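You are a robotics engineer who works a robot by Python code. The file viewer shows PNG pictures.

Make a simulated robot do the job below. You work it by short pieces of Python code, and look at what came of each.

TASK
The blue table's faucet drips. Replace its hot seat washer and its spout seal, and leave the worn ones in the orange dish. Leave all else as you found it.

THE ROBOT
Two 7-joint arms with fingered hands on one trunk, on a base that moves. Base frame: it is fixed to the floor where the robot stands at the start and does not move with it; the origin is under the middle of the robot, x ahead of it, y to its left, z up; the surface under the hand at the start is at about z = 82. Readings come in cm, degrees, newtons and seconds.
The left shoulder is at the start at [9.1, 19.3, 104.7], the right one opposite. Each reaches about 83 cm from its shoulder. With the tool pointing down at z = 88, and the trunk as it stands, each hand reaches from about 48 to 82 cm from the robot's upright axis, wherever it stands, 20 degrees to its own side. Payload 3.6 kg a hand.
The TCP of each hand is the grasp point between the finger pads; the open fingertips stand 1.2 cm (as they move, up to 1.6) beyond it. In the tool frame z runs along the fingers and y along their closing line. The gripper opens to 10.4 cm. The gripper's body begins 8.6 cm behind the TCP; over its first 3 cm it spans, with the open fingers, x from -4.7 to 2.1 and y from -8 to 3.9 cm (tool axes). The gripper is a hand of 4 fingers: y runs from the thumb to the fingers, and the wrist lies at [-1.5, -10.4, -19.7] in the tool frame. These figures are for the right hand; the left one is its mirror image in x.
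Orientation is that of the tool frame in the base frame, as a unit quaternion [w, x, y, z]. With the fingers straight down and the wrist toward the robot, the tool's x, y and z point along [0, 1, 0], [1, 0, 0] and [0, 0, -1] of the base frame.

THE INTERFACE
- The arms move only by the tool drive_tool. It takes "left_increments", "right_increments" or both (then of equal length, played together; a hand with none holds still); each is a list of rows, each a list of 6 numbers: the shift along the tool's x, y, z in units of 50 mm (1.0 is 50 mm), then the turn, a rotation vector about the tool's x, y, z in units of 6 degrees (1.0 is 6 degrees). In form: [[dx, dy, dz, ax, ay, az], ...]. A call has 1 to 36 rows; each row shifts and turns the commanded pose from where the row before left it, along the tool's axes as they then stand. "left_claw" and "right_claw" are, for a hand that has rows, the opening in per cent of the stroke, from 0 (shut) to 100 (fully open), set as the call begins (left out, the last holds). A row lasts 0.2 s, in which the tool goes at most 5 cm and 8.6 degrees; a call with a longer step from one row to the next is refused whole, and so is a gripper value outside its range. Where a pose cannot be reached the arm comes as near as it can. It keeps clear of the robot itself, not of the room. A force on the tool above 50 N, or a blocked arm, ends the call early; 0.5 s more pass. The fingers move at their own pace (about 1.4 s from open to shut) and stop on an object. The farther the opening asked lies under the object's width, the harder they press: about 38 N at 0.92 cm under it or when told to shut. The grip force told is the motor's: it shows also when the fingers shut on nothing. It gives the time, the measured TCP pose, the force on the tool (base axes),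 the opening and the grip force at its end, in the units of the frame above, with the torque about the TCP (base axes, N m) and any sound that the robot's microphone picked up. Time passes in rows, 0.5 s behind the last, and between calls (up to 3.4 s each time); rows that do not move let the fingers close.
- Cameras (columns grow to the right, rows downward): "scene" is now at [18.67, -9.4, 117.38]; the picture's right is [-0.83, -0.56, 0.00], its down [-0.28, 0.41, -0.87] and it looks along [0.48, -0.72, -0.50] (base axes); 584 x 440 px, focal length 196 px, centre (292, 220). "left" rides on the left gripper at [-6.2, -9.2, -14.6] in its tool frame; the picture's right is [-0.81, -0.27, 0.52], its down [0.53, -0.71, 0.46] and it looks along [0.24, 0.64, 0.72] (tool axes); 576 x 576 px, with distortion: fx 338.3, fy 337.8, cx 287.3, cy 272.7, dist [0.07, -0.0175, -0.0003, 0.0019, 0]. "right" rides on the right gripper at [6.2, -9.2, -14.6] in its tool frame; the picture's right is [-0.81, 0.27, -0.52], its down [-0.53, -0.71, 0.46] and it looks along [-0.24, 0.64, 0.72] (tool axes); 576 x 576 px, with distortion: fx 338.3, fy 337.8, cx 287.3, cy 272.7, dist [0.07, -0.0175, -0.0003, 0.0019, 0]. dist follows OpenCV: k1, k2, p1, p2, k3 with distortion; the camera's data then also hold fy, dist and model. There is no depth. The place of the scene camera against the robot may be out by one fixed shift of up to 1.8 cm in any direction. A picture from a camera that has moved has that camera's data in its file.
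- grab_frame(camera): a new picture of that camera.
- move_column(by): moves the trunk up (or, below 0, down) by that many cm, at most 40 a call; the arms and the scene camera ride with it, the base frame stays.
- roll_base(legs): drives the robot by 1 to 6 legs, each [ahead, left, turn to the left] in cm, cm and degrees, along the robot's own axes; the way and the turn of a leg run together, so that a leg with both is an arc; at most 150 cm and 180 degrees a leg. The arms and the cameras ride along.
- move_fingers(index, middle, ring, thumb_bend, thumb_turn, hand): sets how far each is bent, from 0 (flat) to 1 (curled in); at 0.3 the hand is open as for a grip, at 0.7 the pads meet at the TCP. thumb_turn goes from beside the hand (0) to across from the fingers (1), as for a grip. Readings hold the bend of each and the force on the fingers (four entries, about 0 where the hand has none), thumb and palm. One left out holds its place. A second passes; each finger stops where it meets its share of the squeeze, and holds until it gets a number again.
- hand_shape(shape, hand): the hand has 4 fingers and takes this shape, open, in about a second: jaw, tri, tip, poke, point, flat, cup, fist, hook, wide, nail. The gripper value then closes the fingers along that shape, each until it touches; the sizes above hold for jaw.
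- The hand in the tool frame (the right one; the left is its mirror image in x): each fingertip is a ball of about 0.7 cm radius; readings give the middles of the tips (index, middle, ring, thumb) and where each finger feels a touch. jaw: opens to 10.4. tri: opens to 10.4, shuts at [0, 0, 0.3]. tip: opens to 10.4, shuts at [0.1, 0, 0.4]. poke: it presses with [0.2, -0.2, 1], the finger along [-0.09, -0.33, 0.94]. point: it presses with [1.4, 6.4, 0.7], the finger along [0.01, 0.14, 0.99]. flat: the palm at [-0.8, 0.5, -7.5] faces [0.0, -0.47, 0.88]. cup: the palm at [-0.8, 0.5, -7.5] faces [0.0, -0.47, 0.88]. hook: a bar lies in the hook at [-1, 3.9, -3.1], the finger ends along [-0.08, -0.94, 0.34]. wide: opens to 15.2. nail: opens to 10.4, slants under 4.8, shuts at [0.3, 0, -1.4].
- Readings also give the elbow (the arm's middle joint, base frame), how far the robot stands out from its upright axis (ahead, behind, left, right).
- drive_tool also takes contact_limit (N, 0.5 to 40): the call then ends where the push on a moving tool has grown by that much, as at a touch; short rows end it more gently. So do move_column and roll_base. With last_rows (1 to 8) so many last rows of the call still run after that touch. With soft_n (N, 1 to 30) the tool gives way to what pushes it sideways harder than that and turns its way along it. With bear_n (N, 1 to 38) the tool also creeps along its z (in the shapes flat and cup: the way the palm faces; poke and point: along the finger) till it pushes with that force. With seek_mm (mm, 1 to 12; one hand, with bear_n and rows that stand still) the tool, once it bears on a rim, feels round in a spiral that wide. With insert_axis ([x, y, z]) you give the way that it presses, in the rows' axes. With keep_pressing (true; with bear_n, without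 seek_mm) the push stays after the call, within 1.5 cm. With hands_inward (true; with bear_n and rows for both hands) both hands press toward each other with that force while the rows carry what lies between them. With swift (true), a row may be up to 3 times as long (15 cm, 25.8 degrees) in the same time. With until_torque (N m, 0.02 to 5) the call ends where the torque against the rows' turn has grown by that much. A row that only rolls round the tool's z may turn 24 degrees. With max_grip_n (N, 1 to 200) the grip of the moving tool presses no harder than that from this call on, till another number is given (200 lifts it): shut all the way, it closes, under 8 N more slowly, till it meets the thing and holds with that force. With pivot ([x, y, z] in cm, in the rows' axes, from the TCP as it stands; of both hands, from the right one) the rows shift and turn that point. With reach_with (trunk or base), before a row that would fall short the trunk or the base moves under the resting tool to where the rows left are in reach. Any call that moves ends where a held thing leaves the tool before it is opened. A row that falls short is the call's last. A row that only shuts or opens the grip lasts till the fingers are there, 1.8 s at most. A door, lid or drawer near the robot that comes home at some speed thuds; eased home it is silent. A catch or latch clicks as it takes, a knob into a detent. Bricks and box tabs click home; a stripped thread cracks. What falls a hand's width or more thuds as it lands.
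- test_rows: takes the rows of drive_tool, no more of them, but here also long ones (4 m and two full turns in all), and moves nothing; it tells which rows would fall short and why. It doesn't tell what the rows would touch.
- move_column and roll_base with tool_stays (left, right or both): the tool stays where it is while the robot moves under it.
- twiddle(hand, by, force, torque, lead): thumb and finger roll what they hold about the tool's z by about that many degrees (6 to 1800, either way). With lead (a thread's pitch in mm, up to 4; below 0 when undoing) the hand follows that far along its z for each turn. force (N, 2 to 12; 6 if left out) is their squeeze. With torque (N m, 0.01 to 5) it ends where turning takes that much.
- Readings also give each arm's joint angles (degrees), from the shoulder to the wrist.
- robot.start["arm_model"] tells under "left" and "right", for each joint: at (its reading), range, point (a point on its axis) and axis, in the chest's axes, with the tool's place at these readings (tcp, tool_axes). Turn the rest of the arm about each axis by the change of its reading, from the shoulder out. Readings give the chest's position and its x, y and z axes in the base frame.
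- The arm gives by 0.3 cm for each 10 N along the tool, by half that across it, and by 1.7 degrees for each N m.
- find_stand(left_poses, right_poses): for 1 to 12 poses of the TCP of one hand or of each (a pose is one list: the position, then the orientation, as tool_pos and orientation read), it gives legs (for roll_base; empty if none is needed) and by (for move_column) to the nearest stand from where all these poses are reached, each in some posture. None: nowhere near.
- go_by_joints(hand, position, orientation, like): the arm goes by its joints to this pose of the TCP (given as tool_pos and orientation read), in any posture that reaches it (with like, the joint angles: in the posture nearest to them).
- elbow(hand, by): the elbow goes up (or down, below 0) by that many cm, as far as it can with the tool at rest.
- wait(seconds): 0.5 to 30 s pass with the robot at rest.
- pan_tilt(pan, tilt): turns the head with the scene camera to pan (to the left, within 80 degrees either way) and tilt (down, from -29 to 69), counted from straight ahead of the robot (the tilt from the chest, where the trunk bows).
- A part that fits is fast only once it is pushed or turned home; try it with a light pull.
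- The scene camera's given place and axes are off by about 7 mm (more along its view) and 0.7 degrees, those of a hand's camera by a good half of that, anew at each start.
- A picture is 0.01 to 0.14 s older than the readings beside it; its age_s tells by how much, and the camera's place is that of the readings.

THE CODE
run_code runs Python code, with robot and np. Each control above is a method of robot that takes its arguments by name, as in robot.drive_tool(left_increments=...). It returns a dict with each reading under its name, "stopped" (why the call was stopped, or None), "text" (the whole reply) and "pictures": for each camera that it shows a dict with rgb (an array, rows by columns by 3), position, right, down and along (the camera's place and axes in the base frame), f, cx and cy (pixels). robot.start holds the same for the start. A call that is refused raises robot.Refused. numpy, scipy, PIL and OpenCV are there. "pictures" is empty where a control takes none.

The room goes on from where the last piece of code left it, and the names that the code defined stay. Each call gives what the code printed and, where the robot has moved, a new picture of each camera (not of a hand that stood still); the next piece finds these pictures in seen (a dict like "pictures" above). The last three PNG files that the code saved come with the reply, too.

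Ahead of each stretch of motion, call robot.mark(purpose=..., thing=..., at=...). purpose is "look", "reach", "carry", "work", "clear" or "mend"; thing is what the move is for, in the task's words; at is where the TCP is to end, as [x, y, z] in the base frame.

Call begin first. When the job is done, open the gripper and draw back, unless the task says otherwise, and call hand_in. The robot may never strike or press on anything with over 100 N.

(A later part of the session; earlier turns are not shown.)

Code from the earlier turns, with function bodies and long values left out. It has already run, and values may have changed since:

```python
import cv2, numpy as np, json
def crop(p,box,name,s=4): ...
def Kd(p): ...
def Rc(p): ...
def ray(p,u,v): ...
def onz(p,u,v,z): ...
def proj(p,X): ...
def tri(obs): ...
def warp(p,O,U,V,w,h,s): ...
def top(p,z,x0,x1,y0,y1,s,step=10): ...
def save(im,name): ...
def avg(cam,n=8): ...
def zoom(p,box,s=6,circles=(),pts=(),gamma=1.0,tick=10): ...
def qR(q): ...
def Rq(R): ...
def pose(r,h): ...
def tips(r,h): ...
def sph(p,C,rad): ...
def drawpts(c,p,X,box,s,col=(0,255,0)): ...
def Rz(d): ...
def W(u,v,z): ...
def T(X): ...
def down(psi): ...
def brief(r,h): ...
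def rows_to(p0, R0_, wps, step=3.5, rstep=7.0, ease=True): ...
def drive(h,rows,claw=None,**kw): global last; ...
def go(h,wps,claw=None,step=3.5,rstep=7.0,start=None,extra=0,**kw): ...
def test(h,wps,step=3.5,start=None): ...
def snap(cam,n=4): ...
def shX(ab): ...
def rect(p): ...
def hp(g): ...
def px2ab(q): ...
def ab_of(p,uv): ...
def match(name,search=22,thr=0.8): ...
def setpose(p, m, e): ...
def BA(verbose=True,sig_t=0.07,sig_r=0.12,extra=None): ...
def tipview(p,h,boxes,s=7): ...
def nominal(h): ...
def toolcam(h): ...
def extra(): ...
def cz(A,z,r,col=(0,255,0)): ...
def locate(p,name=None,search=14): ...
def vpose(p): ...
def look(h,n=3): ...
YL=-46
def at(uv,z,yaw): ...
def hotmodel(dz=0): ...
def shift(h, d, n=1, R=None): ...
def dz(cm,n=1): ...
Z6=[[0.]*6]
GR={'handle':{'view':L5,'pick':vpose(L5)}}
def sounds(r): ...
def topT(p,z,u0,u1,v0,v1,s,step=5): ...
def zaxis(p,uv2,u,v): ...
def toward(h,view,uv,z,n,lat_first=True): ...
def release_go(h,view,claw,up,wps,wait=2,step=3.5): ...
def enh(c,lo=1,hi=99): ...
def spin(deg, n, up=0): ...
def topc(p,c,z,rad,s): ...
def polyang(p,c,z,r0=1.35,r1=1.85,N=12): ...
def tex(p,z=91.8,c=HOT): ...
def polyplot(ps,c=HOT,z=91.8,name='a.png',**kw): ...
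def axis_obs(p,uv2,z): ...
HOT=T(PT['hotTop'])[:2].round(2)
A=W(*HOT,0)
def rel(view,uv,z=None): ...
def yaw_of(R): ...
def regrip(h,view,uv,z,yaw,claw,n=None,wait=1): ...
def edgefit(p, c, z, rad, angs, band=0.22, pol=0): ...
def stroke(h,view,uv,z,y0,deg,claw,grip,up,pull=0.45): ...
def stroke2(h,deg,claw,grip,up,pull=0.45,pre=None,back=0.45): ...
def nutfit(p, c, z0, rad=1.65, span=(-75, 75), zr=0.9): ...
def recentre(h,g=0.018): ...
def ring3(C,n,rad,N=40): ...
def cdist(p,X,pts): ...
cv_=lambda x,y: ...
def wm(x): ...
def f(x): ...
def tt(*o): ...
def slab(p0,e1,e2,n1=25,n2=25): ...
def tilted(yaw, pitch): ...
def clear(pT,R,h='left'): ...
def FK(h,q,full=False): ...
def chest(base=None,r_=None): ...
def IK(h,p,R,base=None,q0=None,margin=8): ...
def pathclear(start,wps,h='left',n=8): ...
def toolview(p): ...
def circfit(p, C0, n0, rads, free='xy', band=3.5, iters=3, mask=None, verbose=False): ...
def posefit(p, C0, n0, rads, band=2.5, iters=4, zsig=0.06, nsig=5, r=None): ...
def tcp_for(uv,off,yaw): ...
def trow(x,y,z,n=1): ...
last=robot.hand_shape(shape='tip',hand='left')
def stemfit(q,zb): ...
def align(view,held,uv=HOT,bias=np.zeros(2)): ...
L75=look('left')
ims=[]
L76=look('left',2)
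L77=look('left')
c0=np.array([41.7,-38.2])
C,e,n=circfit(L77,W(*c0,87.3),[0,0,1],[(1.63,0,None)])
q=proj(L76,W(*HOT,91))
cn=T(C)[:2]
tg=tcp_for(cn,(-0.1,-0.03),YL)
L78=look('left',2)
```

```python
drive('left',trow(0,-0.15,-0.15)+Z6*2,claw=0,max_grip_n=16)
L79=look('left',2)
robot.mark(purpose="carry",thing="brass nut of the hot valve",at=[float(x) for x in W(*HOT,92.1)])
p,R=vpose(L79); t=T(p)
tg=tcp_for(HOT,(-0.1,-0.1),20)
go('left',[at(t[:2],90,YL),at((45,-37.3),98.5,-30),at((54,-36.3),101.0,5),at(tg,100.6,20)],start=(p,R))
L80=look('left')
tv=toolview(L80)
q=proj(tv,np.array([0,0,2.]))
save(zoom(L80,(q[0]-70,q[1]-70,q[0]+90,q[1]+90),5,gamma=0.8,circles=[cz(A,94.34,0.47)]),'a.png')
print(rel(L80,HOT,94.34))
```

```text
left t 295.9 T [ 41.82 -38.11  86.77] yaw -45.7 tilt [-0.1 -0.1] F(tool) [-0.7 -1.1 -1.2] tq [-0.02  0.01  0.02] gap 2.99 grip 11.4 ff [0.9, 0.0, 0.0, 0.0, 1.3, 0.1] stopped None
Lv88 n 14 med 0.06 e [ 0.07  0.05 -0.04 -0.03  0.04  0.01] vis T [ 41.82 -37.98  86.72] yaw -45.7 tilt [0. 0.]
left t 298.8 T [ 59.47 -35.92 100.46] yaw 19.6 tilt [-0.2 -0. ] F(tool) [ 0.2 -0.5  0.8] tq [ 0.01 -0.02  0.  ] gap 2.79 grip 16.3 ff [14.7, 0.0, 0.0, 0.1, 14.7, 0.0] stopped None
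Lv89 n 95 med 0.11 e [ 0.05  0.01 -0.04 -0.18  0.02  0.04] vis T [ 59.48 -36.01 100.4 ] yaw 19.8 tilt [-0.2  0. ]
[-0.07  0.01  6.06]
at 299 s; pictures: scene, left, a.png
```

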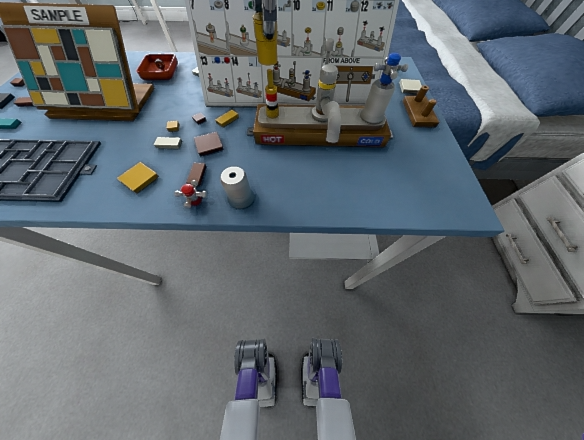

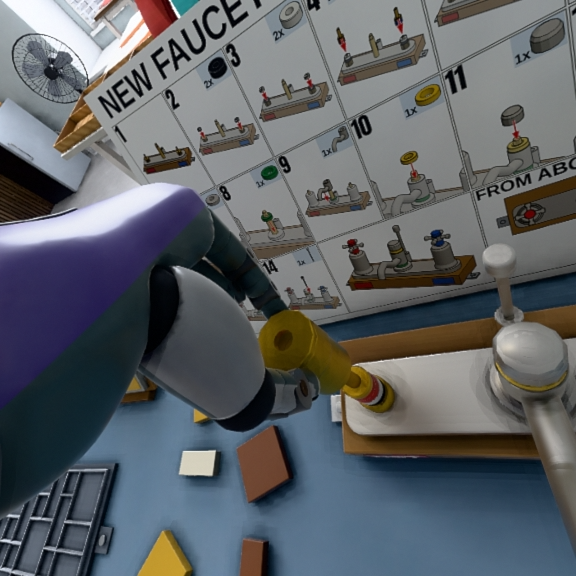

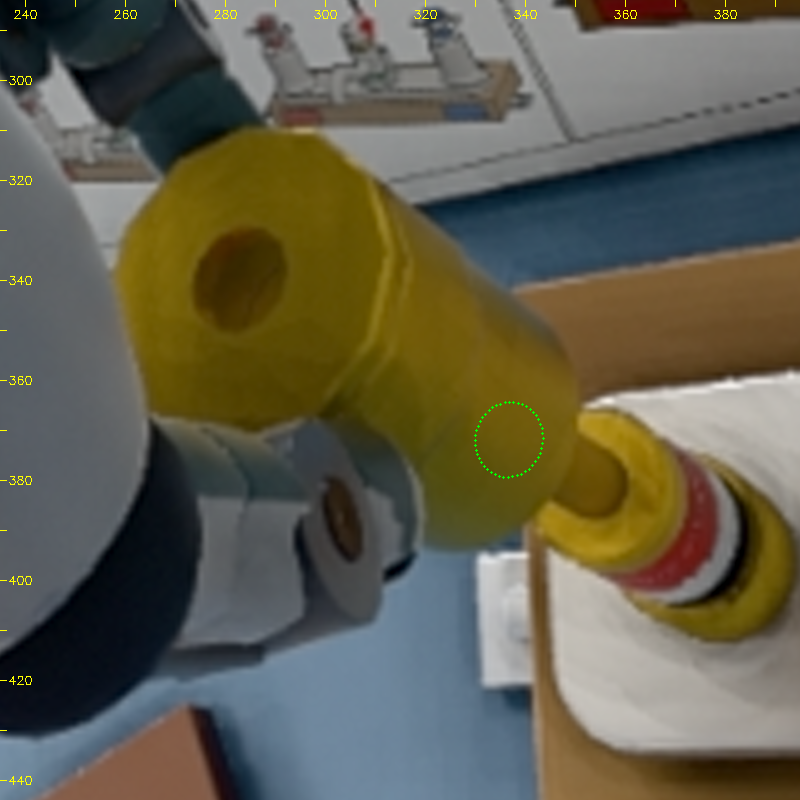

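```python
def nutpose(view,ztop=-0.62):
    tv=toolview(view)
    a=circfit(tv,[-0.05,0,ztop],[0,0,1],[(0.56,0,None)],band=4)
    b=circfit(tv,[-0.05,0,ztop+5.32],[0,0,1],[(1.5,0,[(-30,100)])],band=4)
    return tv,a,b
ims=[]
for v_,zt in ((GR['bonnet']['held'],-0.55),(GR['bonnet']['put'],-0.55),(L80,-0.62)):
    tv,a,b=nutpose(v_,zt); print(a,b)
    ims.append(zoom(tv,(250,300,360,410),5,gamma=0.8,circles=[(a[0],0.56),(b[0],1.5),(a[0],1.63,(255,0,0))]))
save(np.hstack(ims),'a.png')
```

```text
(array([ 4.07680698e-02,  3.92855150e-04, -5.50000000e-01]), 0.5, 72) (array([ 0.00566915, -0.05374416,  4.77      ]), 0.38, 25)
(array([ 0.08068996, -0.07101122, -0.55      ]), 0.45, 72) (array([ 0.09010635, -0.09309328,  4.77      ]), 0.28, 25)
(array([-0.13617719, -0.04247973, -0.62      ]), 0.39, 70) (array([-0.01893128, -0.07091075,  4.7       ]), 0.37, 24)
at 299 s; pictures: a.png
```

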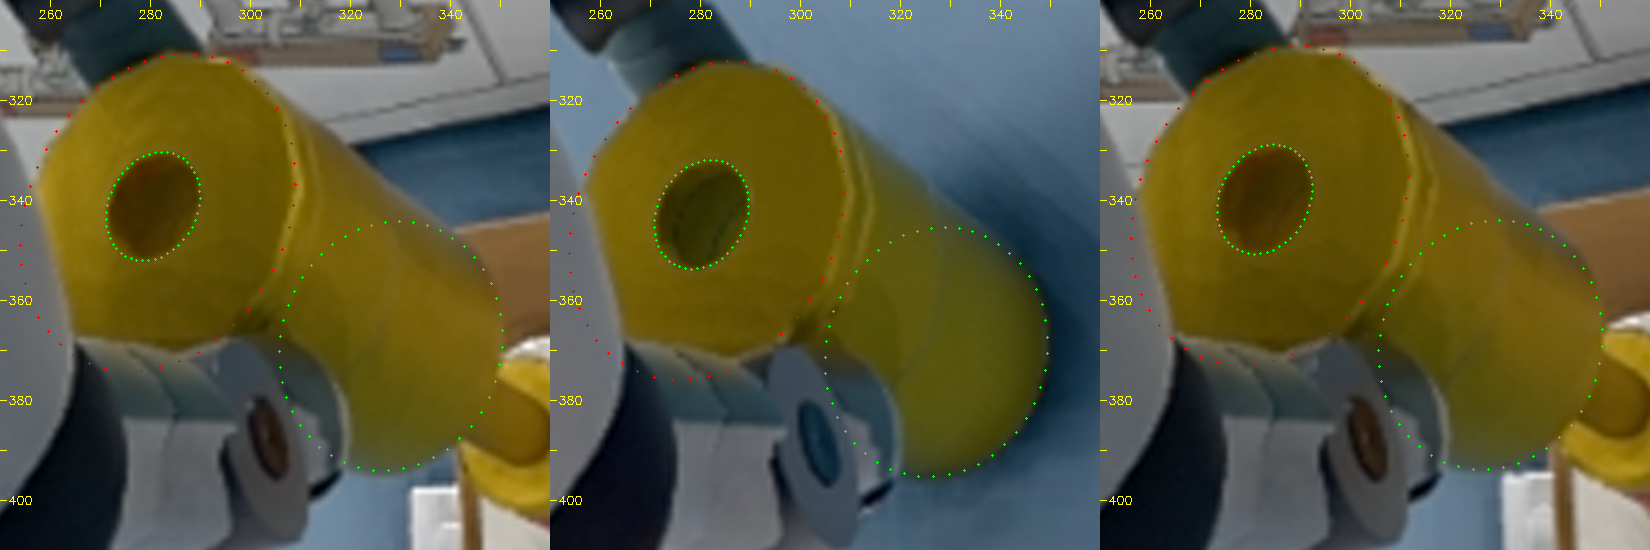

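```python
drive('left',trow(0,0.04,0.8)+trow(0,0,2.8,2)); 
L81=look('left',2); print(rel(L81,HOT))
```

```text
left t 299.8 T [ 59.81 -36.05  96.99] yaw 19.6 tilt [-0.1  0.1] F(tool) [-0.3 -0.4  1.3] tq [ 0.02  0.01 -0.01] gap 2.73 grip 16.3 ff [14.3, 0.0, 0.0, 0.1, 14.3, 0.1] stopped None
Lv90 n 75 med 0.12 e [-0.08 -0.16 -0.02 -0.06 -0.03  0.07] vis T [ 59.71 -36.08  96.98] yaw 19.7 tilt [-0.1  0.1]
[ 0.08 -0.2   0.  ]
at 300 s; pictures: scene, left
```

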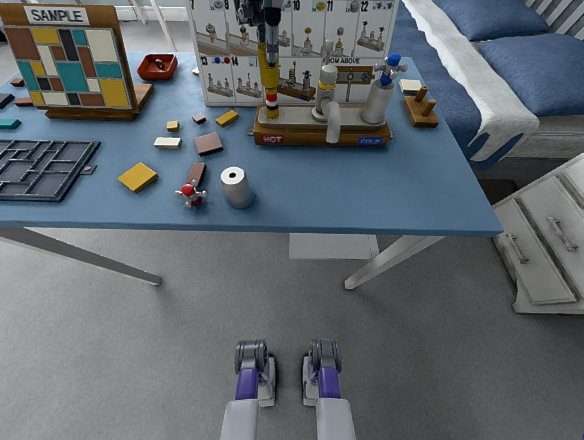

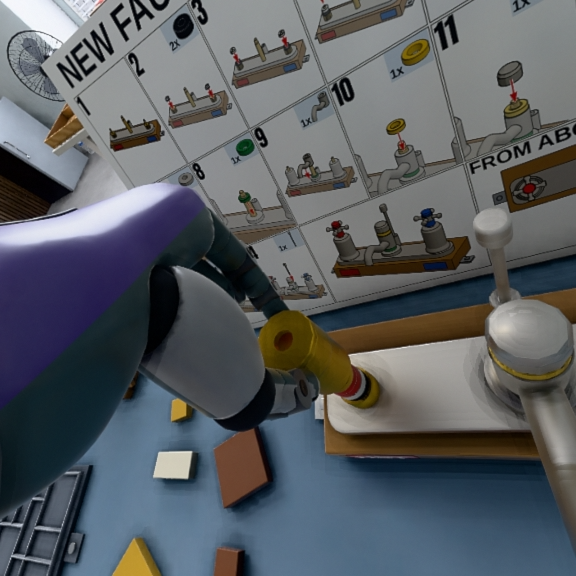

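```python
drive('left',trow(0.12,-0.12,0.25)+trow(0,0,4.9,10),contact_limit=3); sounds(last)
L82=look('left',2); print(rel(L82,HOT))
tv,a,b=nutpose(L82); print(a,b)
save(zoom(tv,(240,280,380,420),5,gamma=0.8,circles=[(a[0],0.56)]),'a.png')
```

```text
left t 302.8 T [ 59.45 -35.9   92.02] yaw 19.5 tilt [-0.1 -0.1] F(tool) [-1.6  1.   1. ] tq [-0.04 -0.01  0.  ] gap 2.68 grip 15.8 ff [15.4, 0.0, 0.0, 0.0, 14.3, 0.0] stopped stopped in row 11 (left hand): the force on the tool changed by as much as was asked; the commanded pose now lies on the row's line, as far along as the tool got
Lv91 n 55 med 0.14 e [ 0.09 -0.07  0.04  0.01 -0.13  0.04] vis T [ 59.49 -36.    92.14] yaw 19.6 tilt [0. 0.]
[-0.07 -0.01 -0.  ]
(array([-0.12660252, -0.01963801, -0.62      ]), 0.37, 66) (array([-0.2278872 , -0.13453918,  4.7       ]), 0.4, 24)
at 303 s; pictures: scene, left, a.png
```

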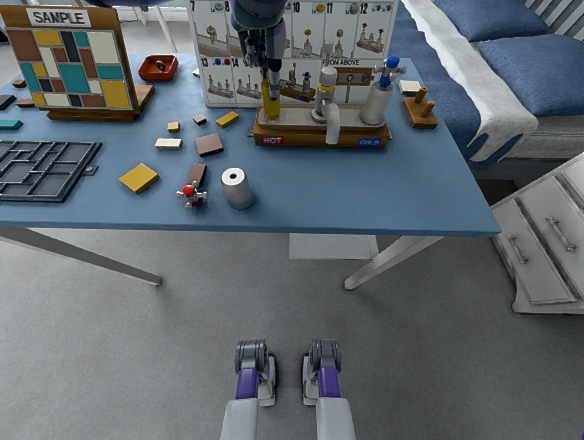

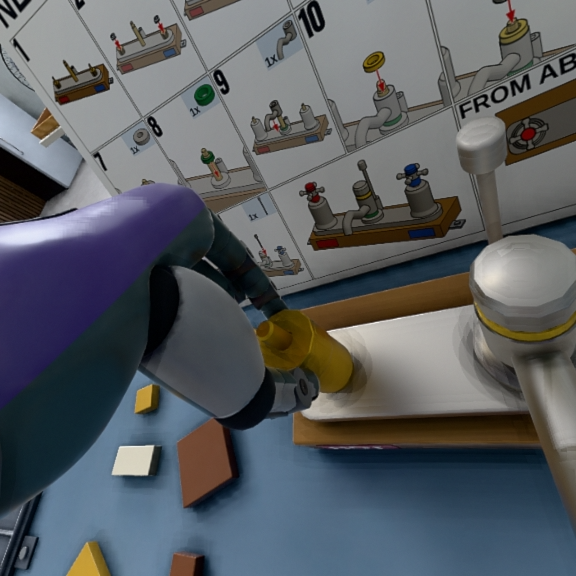

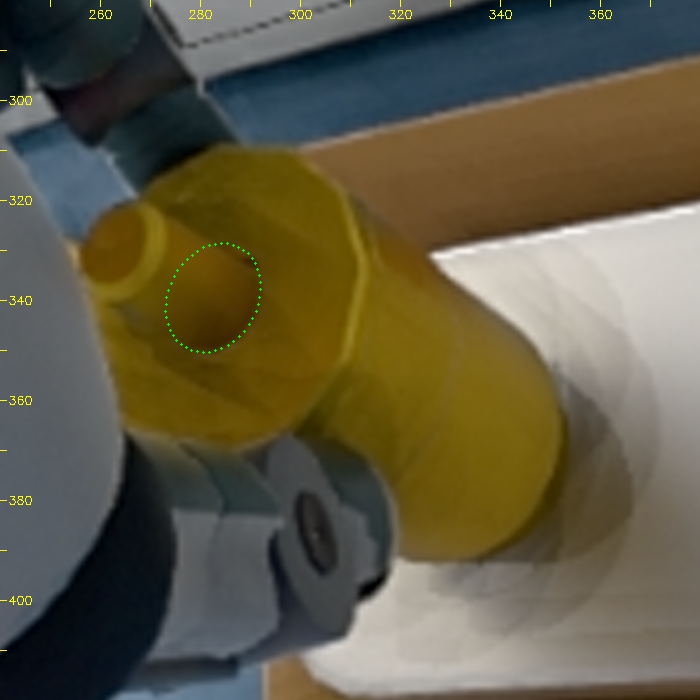

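```python
robot.mark(purpose="work",thing="brass nut of the hot valve",at=[float(x) for x in W(*HOT,91.4)])
drive('left',Z6+spin(-130,8),bear_n=3,until_torque=0.15); sounds(last)
L83=look('left',2); print(rel(L83,HOT)); print(nutfit(L83,np.array(HOT),92.3,span=(-10,75)))
tv=toolview(L83)
save(zoom(tv,(240,280,380,420),5,gamma=0.8),'a.png')
```

```text
left t 305.1 T [ 59.55 -35.96  92.14] yaw -110.0 tilt [-0.1 -0.3] F(tool) [ 4.9  2.1 -2.3] tq [ 0.    0.02 -0.04] gap 2.75 grip 15.9 ff [15.8, 0.0, 0.0, 0.0, 14.5, 0.0] stopped None
Lv92 n 10 med 0.12 e [-0.01  0.08  0.08 -0.05 -0.02 -0.08] vis T [ 59.46 -35.91  92.02] yaw -110.0 tilt [-0.1 -0.4]
[0.1  0.13 0.  ]
(np.float32(7.382629), np.float64(92.58), 18)
at 305 s; pictures: scene, left, a.png
```

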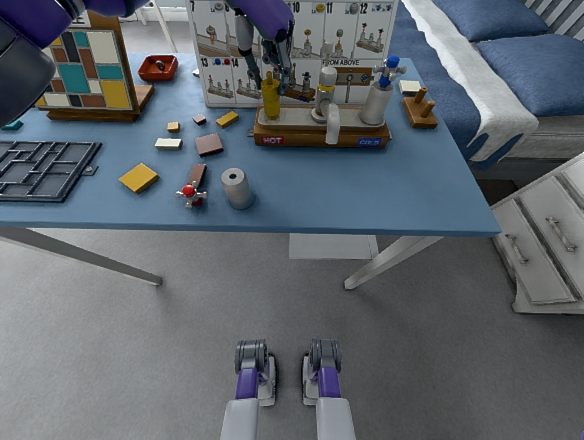

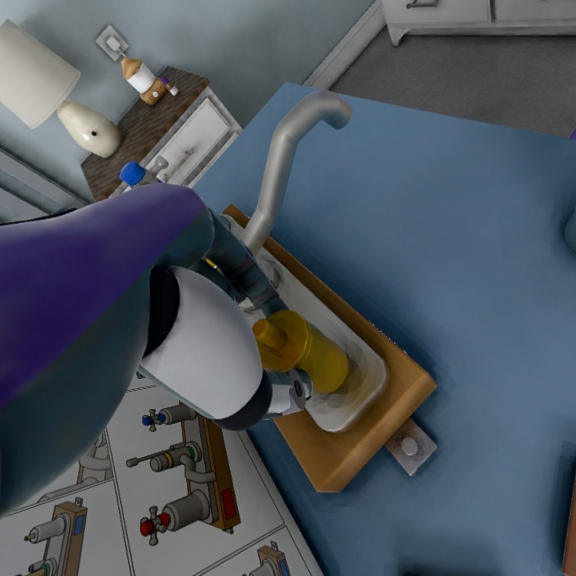

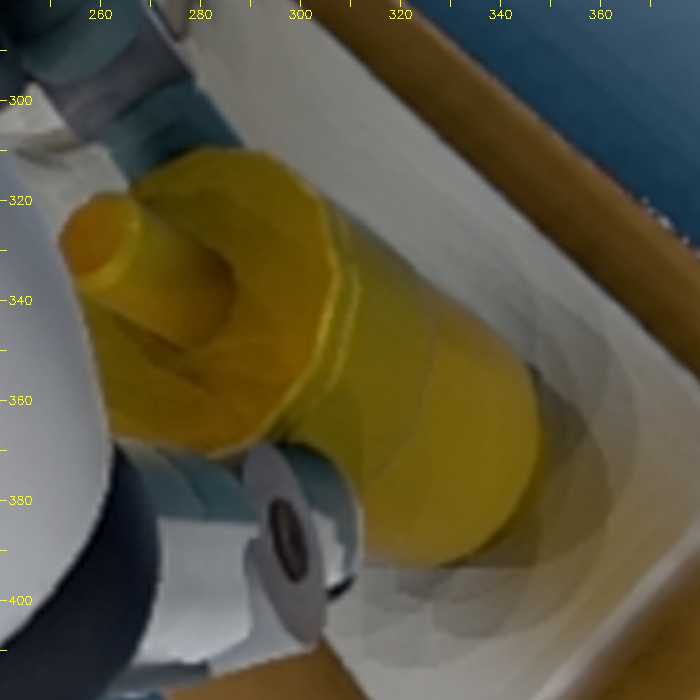

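```python
def cw(h,deg,claw,grip,zt,view,uv,tq=0.15,bear=2,zfit=None):
    t=T(vpose(view)[0]); pre=np.r_[recentre(h),np.clip(zt-t[2],-0.5,0.5)]
    drive(h,Z6+shift(h,pre)+spin(deg,int(np.ceil(abs(deg)/20))),claw=claw)
    drive(h,Z6+spin(-deg,int(np.ceil(abs(deg)/17))),claw=0,max_grip_n=grip,until_torque=tq,bear_n=bear); sounds(last)
    return look(h,2)
v_=L83; turned=130; ztop=92.58
for i in range(3):
    v_=cw('left',130,42,16,ztop-0.65,v_,HOT); turned+=130
    nf=nutfit(v_,np.array(HOT),ztop-0.2,span=(-10,75),zr=0.5); print(turned,nf,rel(v_,HOT)); ztop=float(nf[1])
    if last['stopped']: break
tv=toolview(v_)
save(zoom(tv,(240,280,380,420),5,gamma=0.8),'a.png')
```

```text
left t 309.4 T [ 59.5  -35.84  91.78] yaw 19.9 tilt [ 0.3 -0.2] F(tool) [-0.4  0.   0.2] tq [-0.02 -0.   -0.01] gap 4.36 grip 0.1 ff [0.0, 0.0, 0.0, 0.0, 0.1, 0.0] stopped None
left t 312.9 T [ 59.62 -36.16  91.66] yaw -110.4 tilt [ 0.2 -0.6] F(tool) [ 7.1  1.  -2.6] tq [-0.04  0.03 -0.01] gap 2.46 grip 16.0 ff [17.2, 0.0, 0.0, 0.1, 15.7, 0.1] stopped None
Lv93 n 10 med 0.08 e [-0.02  0.    0.02  0.02 -0.05 -0.02] vis T [ 59.62 -36.11  91.58] yaw -110.3 tilt [ 0.3 -0.6]
260 (np.float32(8.681805), np.float64(92.52), 4) [-0.13 -0.   -0.  ]
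left t 316.0 T [ 59.64 -36.06  91.87] yaw 20.0 tilt [ 0.3 -0. ] F(tool) [ 0.  -0.2  0.3] tq [-0.    0.   -0.01] gap 4.43 grip 0.1 ff [0.1, 0.1, 0.1, 0.0, 0.1, 0.0] stopped None
left t 319.5 T [ 59.57 -36.15  91.63] yaw -110.5 tilt [-0.1 -0.7] F(tool) [ 1.3  1.7 -2.5] tq [-0.04 -0.02 -0.05] gap 2.74 grip 16.2 ff [16.3, 0.1, 0.0, 0.0, 15.0, 0.0] stopped None
Lv94 n 10 med 0.11 e [-0.11  0.    0.04  0.01 -0.09  0.01] vis T [ 59.56 -36.05  91.7 ] yaw -110.4 tilt [ 0.1 -0.8]
390 (np.float32(8.57207), np.float64(92.48), 26) [-0.05  0.04  0.  ]
left t 322.6 T [ 59.43 -36.1   91.8 ] yaw 19.9 tilt [ 0.2 -0.1] F(tool) [ 0.5 -0.2  0.9] tq [ 0.   -0.    0.02] gap 4.27 grip 0.1 ff [0.0, 0.0, 0.0, 0.0, 0.1, 0.0] stopped None
left t 326.1 T [ 59.5  -36.16  91.64] yaw -110.0 tilt [-0.1 -0.3] F(tool) [-0.2  0.1 -2.5] tq [ 0.07 -0.02 -0.04] gap 2.78 grip 15.8 ff [14.9, 0.0, 0.1, 0.1, 14.8, 0.0] stopped None
Lv95 n 10 med 0.12 e [-0.    0.01  0.12  0.02 -0.02 -0.07] vis T [ 59.5  -36.09  91.64] yaw -110.0 tilt [-0.1 -0.4]
520 (np.float32(8.301412), np.float64(92.44), 20) [-0.01 -0.02 -0.  ]
at 326 s; pictures: scene, left, a.png
```

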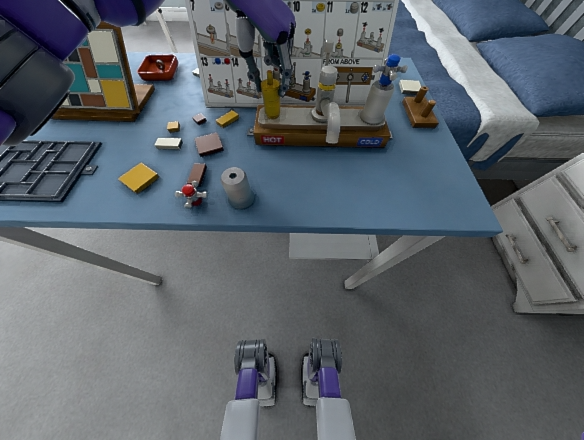

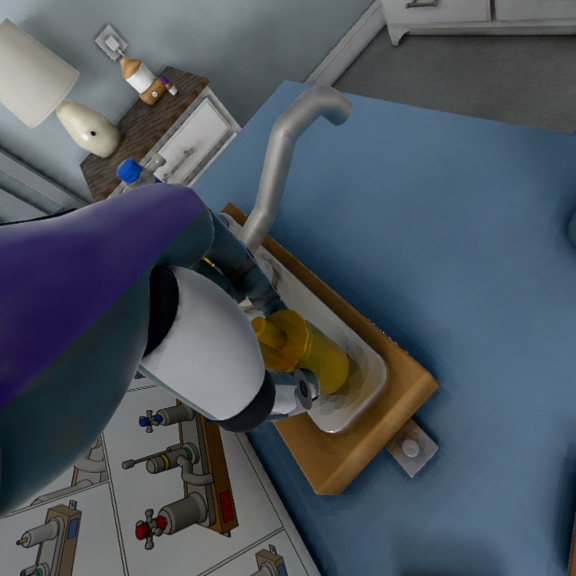

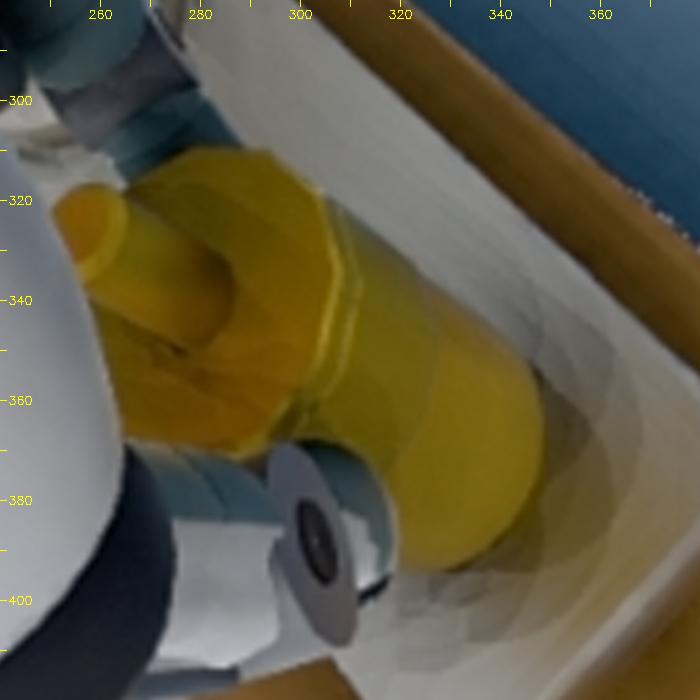

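```python
for i in range(6):
    v_=cw('left',130,42,16,max(ztop-0.6,91.5),v_,HOT); turned+=130
    nf=nutfit(v_,np.array(HOT),ztop-0.2,span=(-10,75),zr=0.5); print(turned,nf,rel(v_,HOT)); ztop=float(nf[1])
    if last['stopped'] or abs(rel(v_,HOT)[:2]).max()>0.4: break
tv=toolview(v_)
save(zoom(tv,(240,280,380,420),5,gamma=0.8),'a.png')
```

```text
left t 329.3 T [ 59.48 -36.03  91.77] yaw 19.8 tilt [0.3 0.2] F(tool) [ 0.6 -0.9  0.6] tq [ 0.01 -0.02  0.03] gap 4.34 grip 0.0 ff [0.0, 0.0, 0.0, 0.1, 0.0, 0.1] stopped None
left t 332.8 T [ 59.63 -36.16  91.57] yaw -110.2 tilt [ 0.2 -0.6] F(tool) [ 4.  -1.2 -2. ] tq [ 0.   -0.01 -0.02] gap 2.79 grip 15.7 ff [14.9, 0.1, 0.1, 0.1, 15.5, 0.1] stopped None
Lv96 n 10 med 0.10 e [ 0.01  0.05  0.02 -0.03 -0.01 -0.05] vis T [ 59.69 -36.13  91.61] yaw -110.2 tilt [ 0.1 -0.7]
650 (np.float32(5.802572), np.float64(92.38), 4) [-0.2   0.01 -0.  ]
left t 336.3 T [ 59.51 -36.06  91.73] yaw 20.0 tilt [ 0.2 -0.1] F(tool) [-0.7 -0.2  0.8] tq [0.01 0.   0.02] gap 4.29 grip 0.0 ff [0.1, 0.0, 0.0, 0.1, 0.0, 0.0] stopped None
left t 340.0 T [ 59.57 -36.15  91.53] yaw -110.5 tilt [-0.  -0.5] F(tool) [ 2.7  2.6 -1.9] tq [-0.02 -0.02 -0.01] gap 2.7 grip 16.3 ff [17.8, 0.0, 0.0, 0.0, 14.5, 0.1] stopped None
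Lv97 n 10 med 0.14 e [-0.07  0.06  0.13 -0.03 -0.05 -0.04] vis T [ 59.56 -36.07  91.58] yaw -110.4 tilt [-0.1 -0.5]
780 (np.float32(8.10621), np.float64(92.34), 28) [-0.06  0.03  0.  ]
left t 343.1 T [ 59.69 -36.27  91.85] yaw 19.9 tilt [ 0.2 -0.1] F(tool) [ 0.6 -0.8  1.1] tq [-0.02 -0.02  0.02] gap 4.35 grip 0.1 ff [0.0, 0.0, 0.0, 0.0, 0.0, 0.2] stopped None
left t 346.6 T [ 59.57 -36.25  91.63] yaw -110.6 tilt [-0.  -0.3] F(tool) [-2.9  1.2 -2.4] tq [-0.01  0.03 -0.09] gap 2.74 grip 16.0 ff [16.4, 0.0, 0.0, 0.0, 15.5, 0.0] stopped None
Lv98 n 10 med 0.09 e [ 0.03  0.07 -0.   -0.03  0.04 -0.08] vis T [ 59.54 -36.08  91.67] yaw -110.5 tilt [ 0.2 -0.3]
910 (np.float32(7.3009887), np.float64(92.22), 24) [-0.04  0.01 -0.  ]
left t 349.7 T [ 59.59 -36.06  91.56] yaw 19.9 tilt [ 0.2 -0.3] F(tool) [ 1.5  0.5 -0. ] tq [-0.   -0.03 -0.  ] gap 4.31 grip 0.2 ff [0.0, 0.1, 0.1, 0.0, 0.1, 0.0] stopped None
left t 353.2 T [ 59.55 -36.16  91.51] yaw -110.4 tilt [-0.  -0.3] F(tool) [1.7 1.7 0. ] tq [-0.01 -0.   -0.04] gap 2.8 grip 7.2 ff [14.2, 0.0, 0.0, 0.0, 13.1, 0.0] stopped None
Lv99 n 0 med 0.00 e [0. 0. 0. 0. 0. 0.] vis T [ 59.64 -36.08  91.54] yaw -110.3 tilt [-0.  -0.4]
1040 (np.float32(6.4030614), np.float64(92.3), 16) [-0.13  0.04 -0.  ]
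left t 356.3 T [ 59.56 -36.16  91.75] yaw 20.0 tilt [ 0.7 -0.6] F(tool) [ 1.9  0.8 -1.3] tq [ 0.03 -0.06 -0.03] gap 4.38 grip 0.0 ff [0.1, 2.6, 0.0, 0.0, 0.0, 0.1] stopped None
left t 359.2 T [ 59.56 -36.29  91.5 ] yaw -110.1 tilt [ 0.3 -0.4] F(tool) [-5.7  0.5 -1.1] tq [ 0.04 -0.01 -0.07] gap 2.77 grip 16.2 ff [16.0, 0.0, 0.1, 0.1, 16.4, 0.0] stopped None
Lv100 n 10 med 0.08 e [-0.06  0.03 -0.02 -0.01 -0.03 -0.01] vis T [ 59.53 -36.13  91.48] yaw -110.1 tilt [ 0.3 -0.5]
1170 (np.float32(5.900975), np.float64(92.16), 10) [-0.05 -0.05 -0.  ]
left t 362.7 T [ 59.57 -36.14  91.43] yaw 19.8 tilt [ 0.5 -0.3] F(tool) [ 0.8  1.2 -1.2] tq [-0.   -0.04 -0.  ] gap 4.46 grip 0.2 ff [0.0, 1.9, 0.0, 0.0, 0.0, 0.0] stopped None
left t 366.2 T [ 59.51 -36.23  91.4 ] yaw -110.4 tilt [-0.  -0.5] F(tool) [-0.  -2.1 -0.7] tq [ 0.02 -0.02 -0.02] gap 2.79 grip 16.1 ff [13.6, 0.0, 0.0, 0.0, 16.5, 0.1] stopped None
Lv101 n 7 med 0.07 e [-0.08  0.01 -0.01 -0.03 -0.01  0.07] vis T [ 59.49 -36.13  91.35] yaw -110.3 tilt [ 0.1 -0.4]
1300 (np.float32(9.848112), np.float64(92.06), 0) [-0.01 -0.07 -0.  ]
at 366 s; pictures: scene, left, a.png
```

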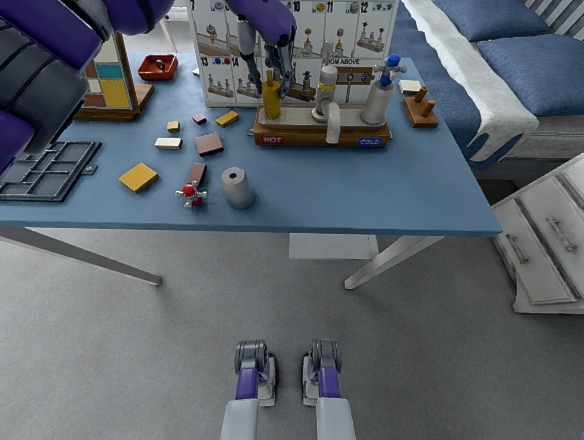

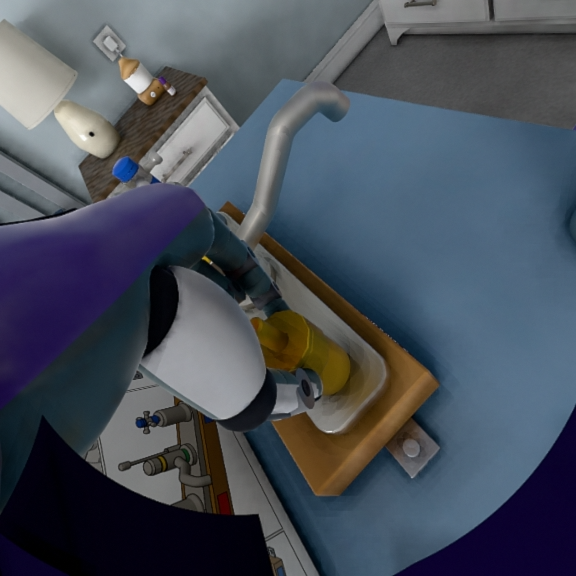

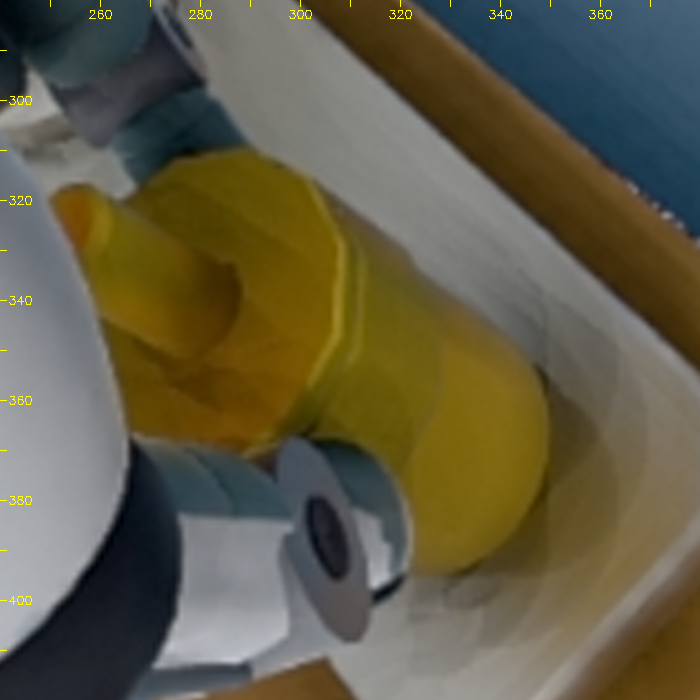

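```python
print(last['left_joint angles'], last['left_elbow'] if 'left_elbow' in last else [k for k in last if 'elbow' in k])
def cw2(h,deg,claw,grip,zt,view,tq=0.2,per=13,down_=0.05):
    t=T(vpose(view)[0]); pre=np.r_[recentre(h),np.clip(zt-t[2],-0.5,0.5)]
    drive(h,Z6+shift(h,pre)+spin(deg,int(np.ceil(abs(deg)/20))),claw=claw)
    drive(h,Z6+spin(-deg,int(np.ceil(abs(deg)/per)),up=-down_),claw=0,max_grip_n=grip,until_torque=tq); sounds(last)
    return look(h,2)
v_=cw2('left',130,42,22,91.6,v_,tq=0.22); turned+=130
nf=nutfit(v_,np.array(HOT),ztop-0.2,span=(-10,75),zr=0.5); print(turned,nf,rel(v_,HOT))
save(zoom(toolview(v_),(240,280,380,420),5,gamma=0.8),'a.png')
```

```text
[118.4, 14.0, -57.7, 52.0, 101.8, -98.6, -70.0] [36.48, -21.13, 102.85]
left t 369.3 T [ 59.48 -36.12  91.67] yaw 19.8 tilt [ 0.1 -0.7] F(tool) [ 1.7  0.4 -0.2] tq [ 0.04 -0.05 -0.02] gap 4.39 grip 0.1 ff [0.0, 1.5, 0.0, 0.0, 0.0, 0.1] stopped None
left t 372.8 T [ 59.45 -36.01  91.51] yaw -110.0 tilt [-0.1 -0.6] F(tool) [-1.3 -3.9 -3.1] tq [ 0.02 -0.05 -0.03] gap 2.45 grip 22.1 ff [19.4, 0.0, 0.1, 0.0, 22.9, 0.0] stopped None
Lv102 n 11 med 0.12 e [ 0.01  0.02  0.06  0.    0.04 -0.03] vis T [ 59.46 -35.99  91.5 ] yaw -110.0 tilt [-0.  -0.6]
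1430 (np.float32(6.410903), np.float64(92.06), 0) [0.07 0.06 0.  ]
at 373 s; pictures: scene, left, a.png
```

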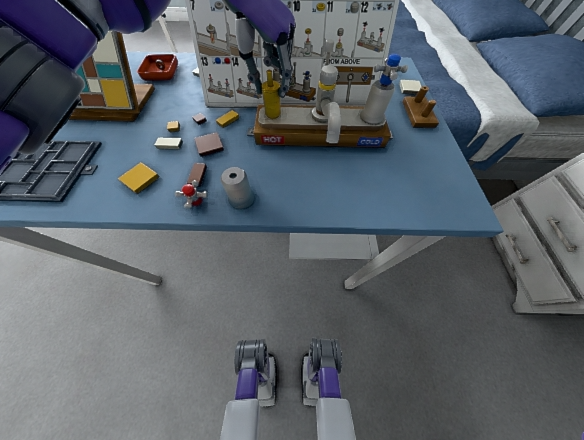

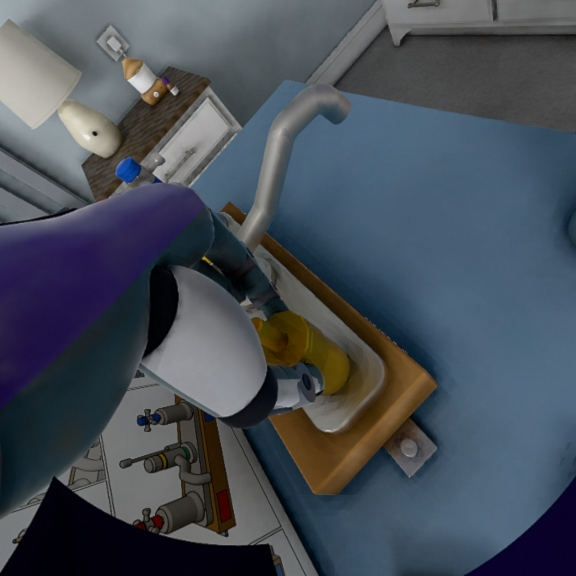

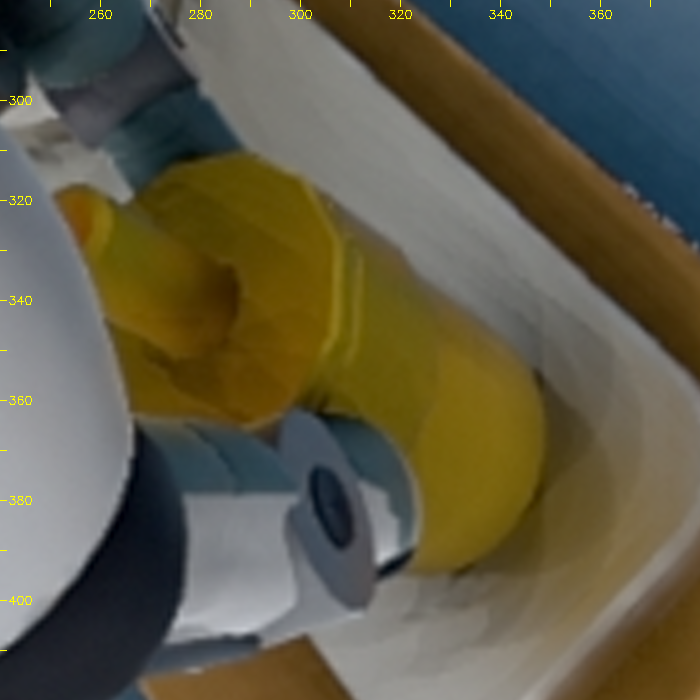

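```python
v_=cw2('left',130,42,22,91.6,v_,tq=0.22); turned+=130
nf=nutfit(v_,np.array(HOT),ztop-0.25,span=(-10,75),zr=0.5); print(turned,nf,rel(v_,HOT))
save(zoom(toolview(v_),(240,280,380,420),5,gamma=0.8),'a.png')
print(last['left_joint angles'])
```

```text
left t 376.5 T [ 59.44 -36.05  91.56] yaw 19.7 tilt [ 0.1 -0.2] F(tool) [0.4 0.8 0.1] tq [ 0.04 -0.05 -0.02] gap 4.28 grip 0.1 ff [0.0, 1.8, 0.1, 0.1, 0.1, 0.0] stopped None
left t 379.5 T [ 59.   -36.74  91.42] yaw -42.6 tilt [ 0.1 -0.7] F(tool) [-9.4 -0.6  0.5] tq [-0.    0.   -0.07] gap 2.25 grip 22.5 ff [17.8, 0.0, 0.1, 0.0, 20.4, 0.0] stopped stopped in row 7 (left hand): the torque grew by the amount asked; the commanded pose is now the measured one
Lv103 n 59 med 0.06 e [-0.02  0.12  0.03  0.01 -0.02  0.06] vis T [ 58.97 -36.79  91.49] yaw -42.7 tilt [ 0.2 -0.6]
1560 (np.float32(6.974913), np.float64(92.07), 6) [ 0.89 -0.1  -0.01]
[116.0, 31.2, -65.5, 95.4, 72.4, -74.2, 17.8]
at 380 s; pictures: scene, left, a.png
```

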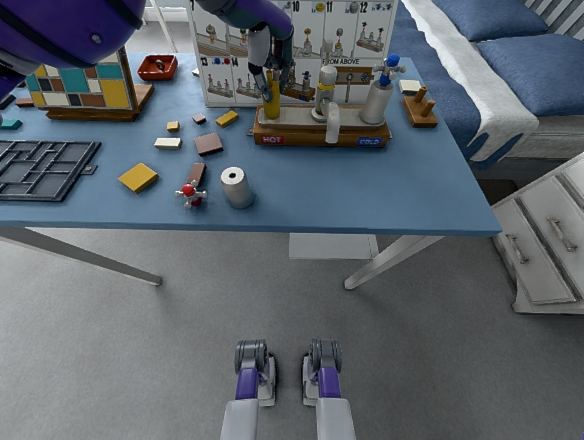

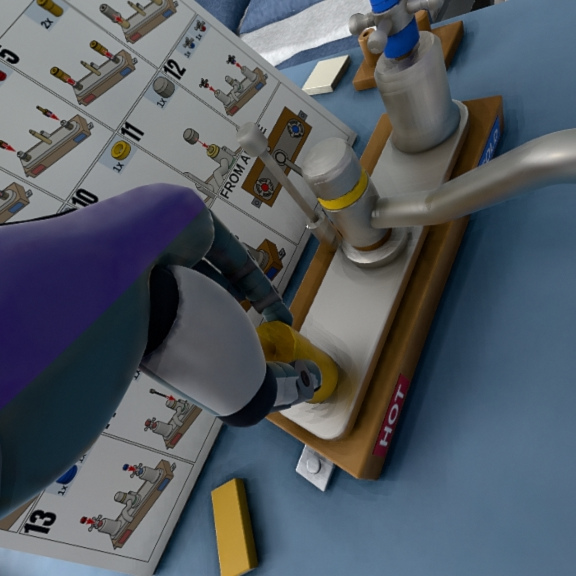

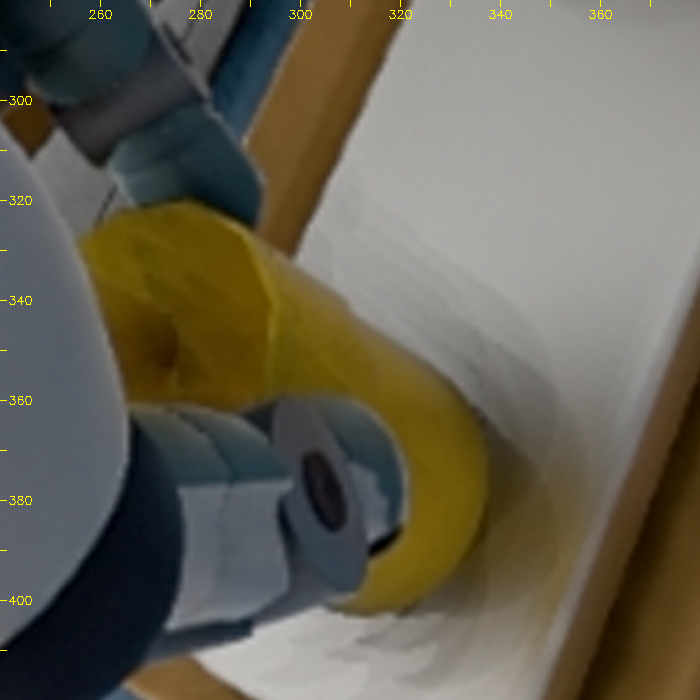

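```python
tg=tcp_for(HOT,(-0.05,0),-20)
regrip('left',v_,tg,91.6,-20,42,n=2,wait=2)
L84=look('left',4); print(rel(L84,HOT)); print(nutfit(L84,np.array(HOT),91.9,span=(-10,75),zr=0.5), nutfit(GR['bonnet']['view'],np.array(HOT),91.9,span=(-10,75),zr=0.5))
save(np.hstack([zoom(toolview(x),(240,280,380,420),5,gamma=0.8) for x in (GR['bonnet']['view'],L84)]),'a.png')
```

```text
left t 382.7 T [ 59.91 -35.59  91.6 ] yaw -19.3 tilt [0.  0.2] F(tool) [-0.6 -0.1 -0.5] tq [-0.01 -0.02 -0.  ] gap 4.35 grip 0.0 ff [0.0, 0.1, 0.0, 0.0, 0.0, 0.0] stopped None
Lv104 n 50 med 0.07 e [ 0.11 -0.03  0.11  0.03 -0.1   0.09] vis T [ 59.97 -35.55  91.58] yaw -19.3 tilt [0.  0.4]
[-0.65 -0.27 -0.  ]
(np.float32(5.9718857), np.float64(91.98), 8) (np.float32(7.561654), np.float64(91.98), 18)
at 383 s; pictures: scene, left, a.png
```

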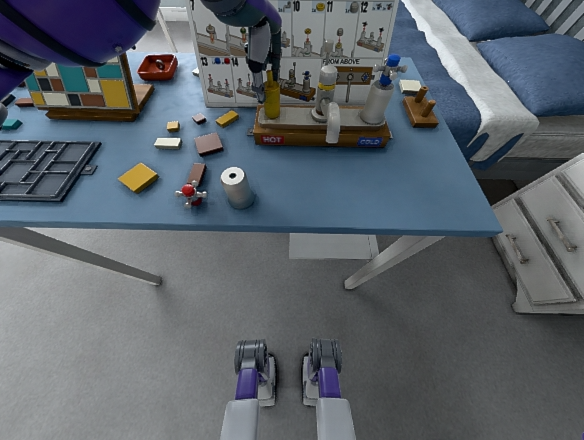

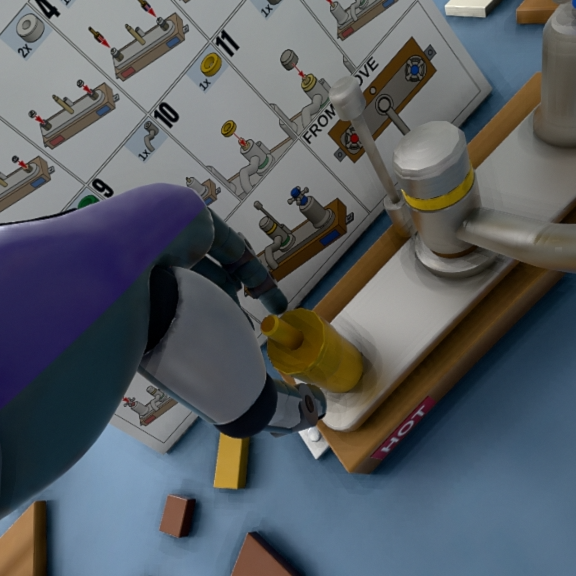

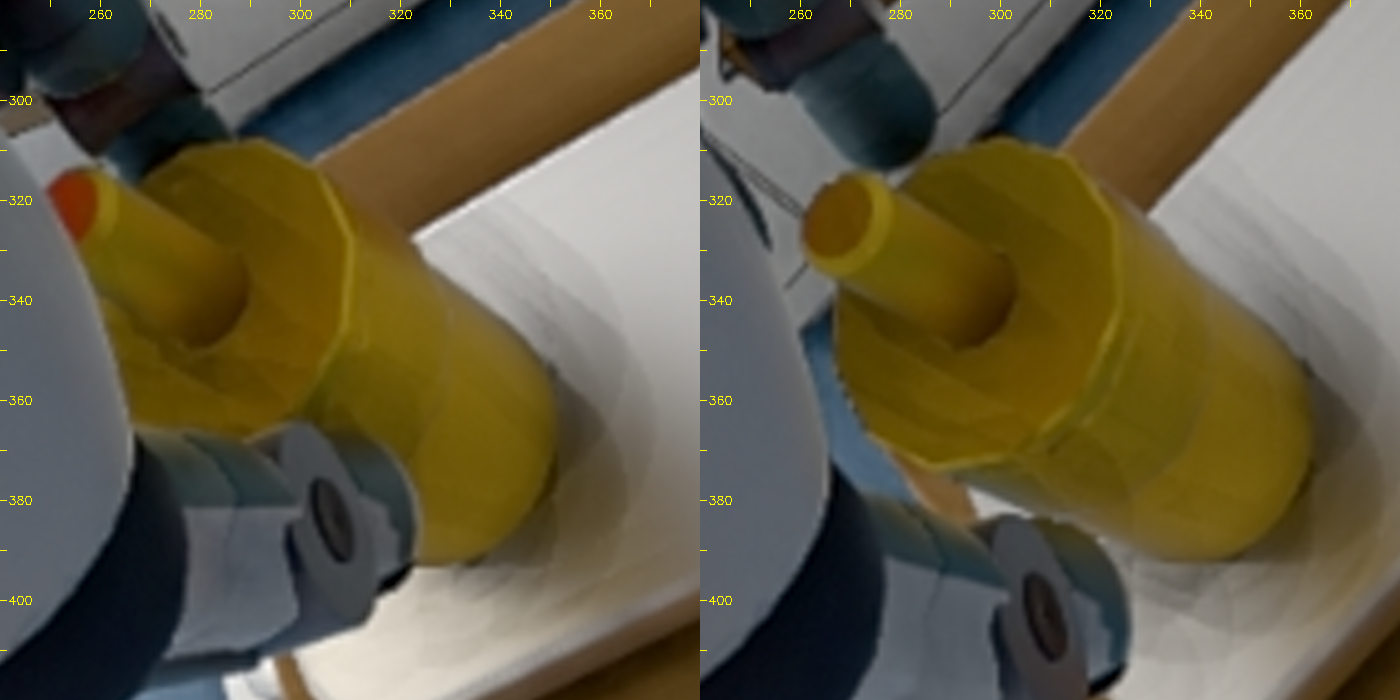

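```python
tg=np.array(HOT)+0.15*(T(vpose(L84)[0])[:2]-HOT)
regrip('left',L84,tg,91.55,-7,42,n=1,wait=0)
L85=look('left',2); print(rel(L85,HOT))
d=rel(L85,HOT)
drive('left',trow(d[0]*0.7,d[1]*0.7,0)+Z6,claw=0,max_grip_n=24)
drive('left',spin(-24,8),until_torque=0.26); sounds(last)
L86=look('left',4); print(rel(L86,HOT)); print(nutfit(L86,np.array(HOT),91.9,span=(-10,75),zr=0.5))
save(np.hstack([zoom(toolview(x),(240,280,380,420),5,gamma=0.8) for x in (L85,L86)]),'a.png')
```

```text
left t 383.6 T [ 59.67 -36.    91.44] yaw -7.0 tilt [ 0.1 -0.6] F(tool) [ 0.7 -0.   0.5] tq [ 0.03 -0.01 -0.  ] gap 4.35 grip 0.2 ff [0.0, 0.1, 0.0, 0.0, 0.0, 0.1] stopped None
Lv105 n 49 med 0.08 e [ 0.16  0.1  -0.07  0.05  0.02  0.05] vis T [ 59.54 -36.08  91.58] yaw -7.0 tilt [ 0.  -0.4]
[ 0.   -0.04 -0.  ]
left t 385.3 T [ 59.52 -36.06  91.45] yaw -7.1 tilt [ 0.1 -0.4] F(tool) [ 0.2  0.  -0.6] tq [-0.05  0.01  0.02] gap 3.07 grip 10.7 ff [9.4, 0.0, 0.1, 0.0, 9.8, 0.1] stopped None
left t 387.4 T [ 59.55 -35.83  91.47] yaw -23.3 tilt [0.  0.2] F(tool) [ 0.2 -0.2  0.2] tq [ 0.02 -0.01 -0.28] gap 2.7 grip 23.5 ff [22.7, 0.0, 0.1, 0.1, 23.6, 0.0] stopped stopped in row 7 (left hand): the torque grew by the amount asked; the commanded pose is now the measured one
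Lv106 n 49 med 0.06 e [-0.03  0.13  0.01  0.01 -0.07  0.08] vis T [ 59.52 -35.87  91.44] yaw -23.3 tilt [0.2 0.3]
[-0.19  0.06 -0.  ]
(np.float32(8.286633), np.float64(92.0), 6)
at 387 s; pictures: scene, left, a.png
```

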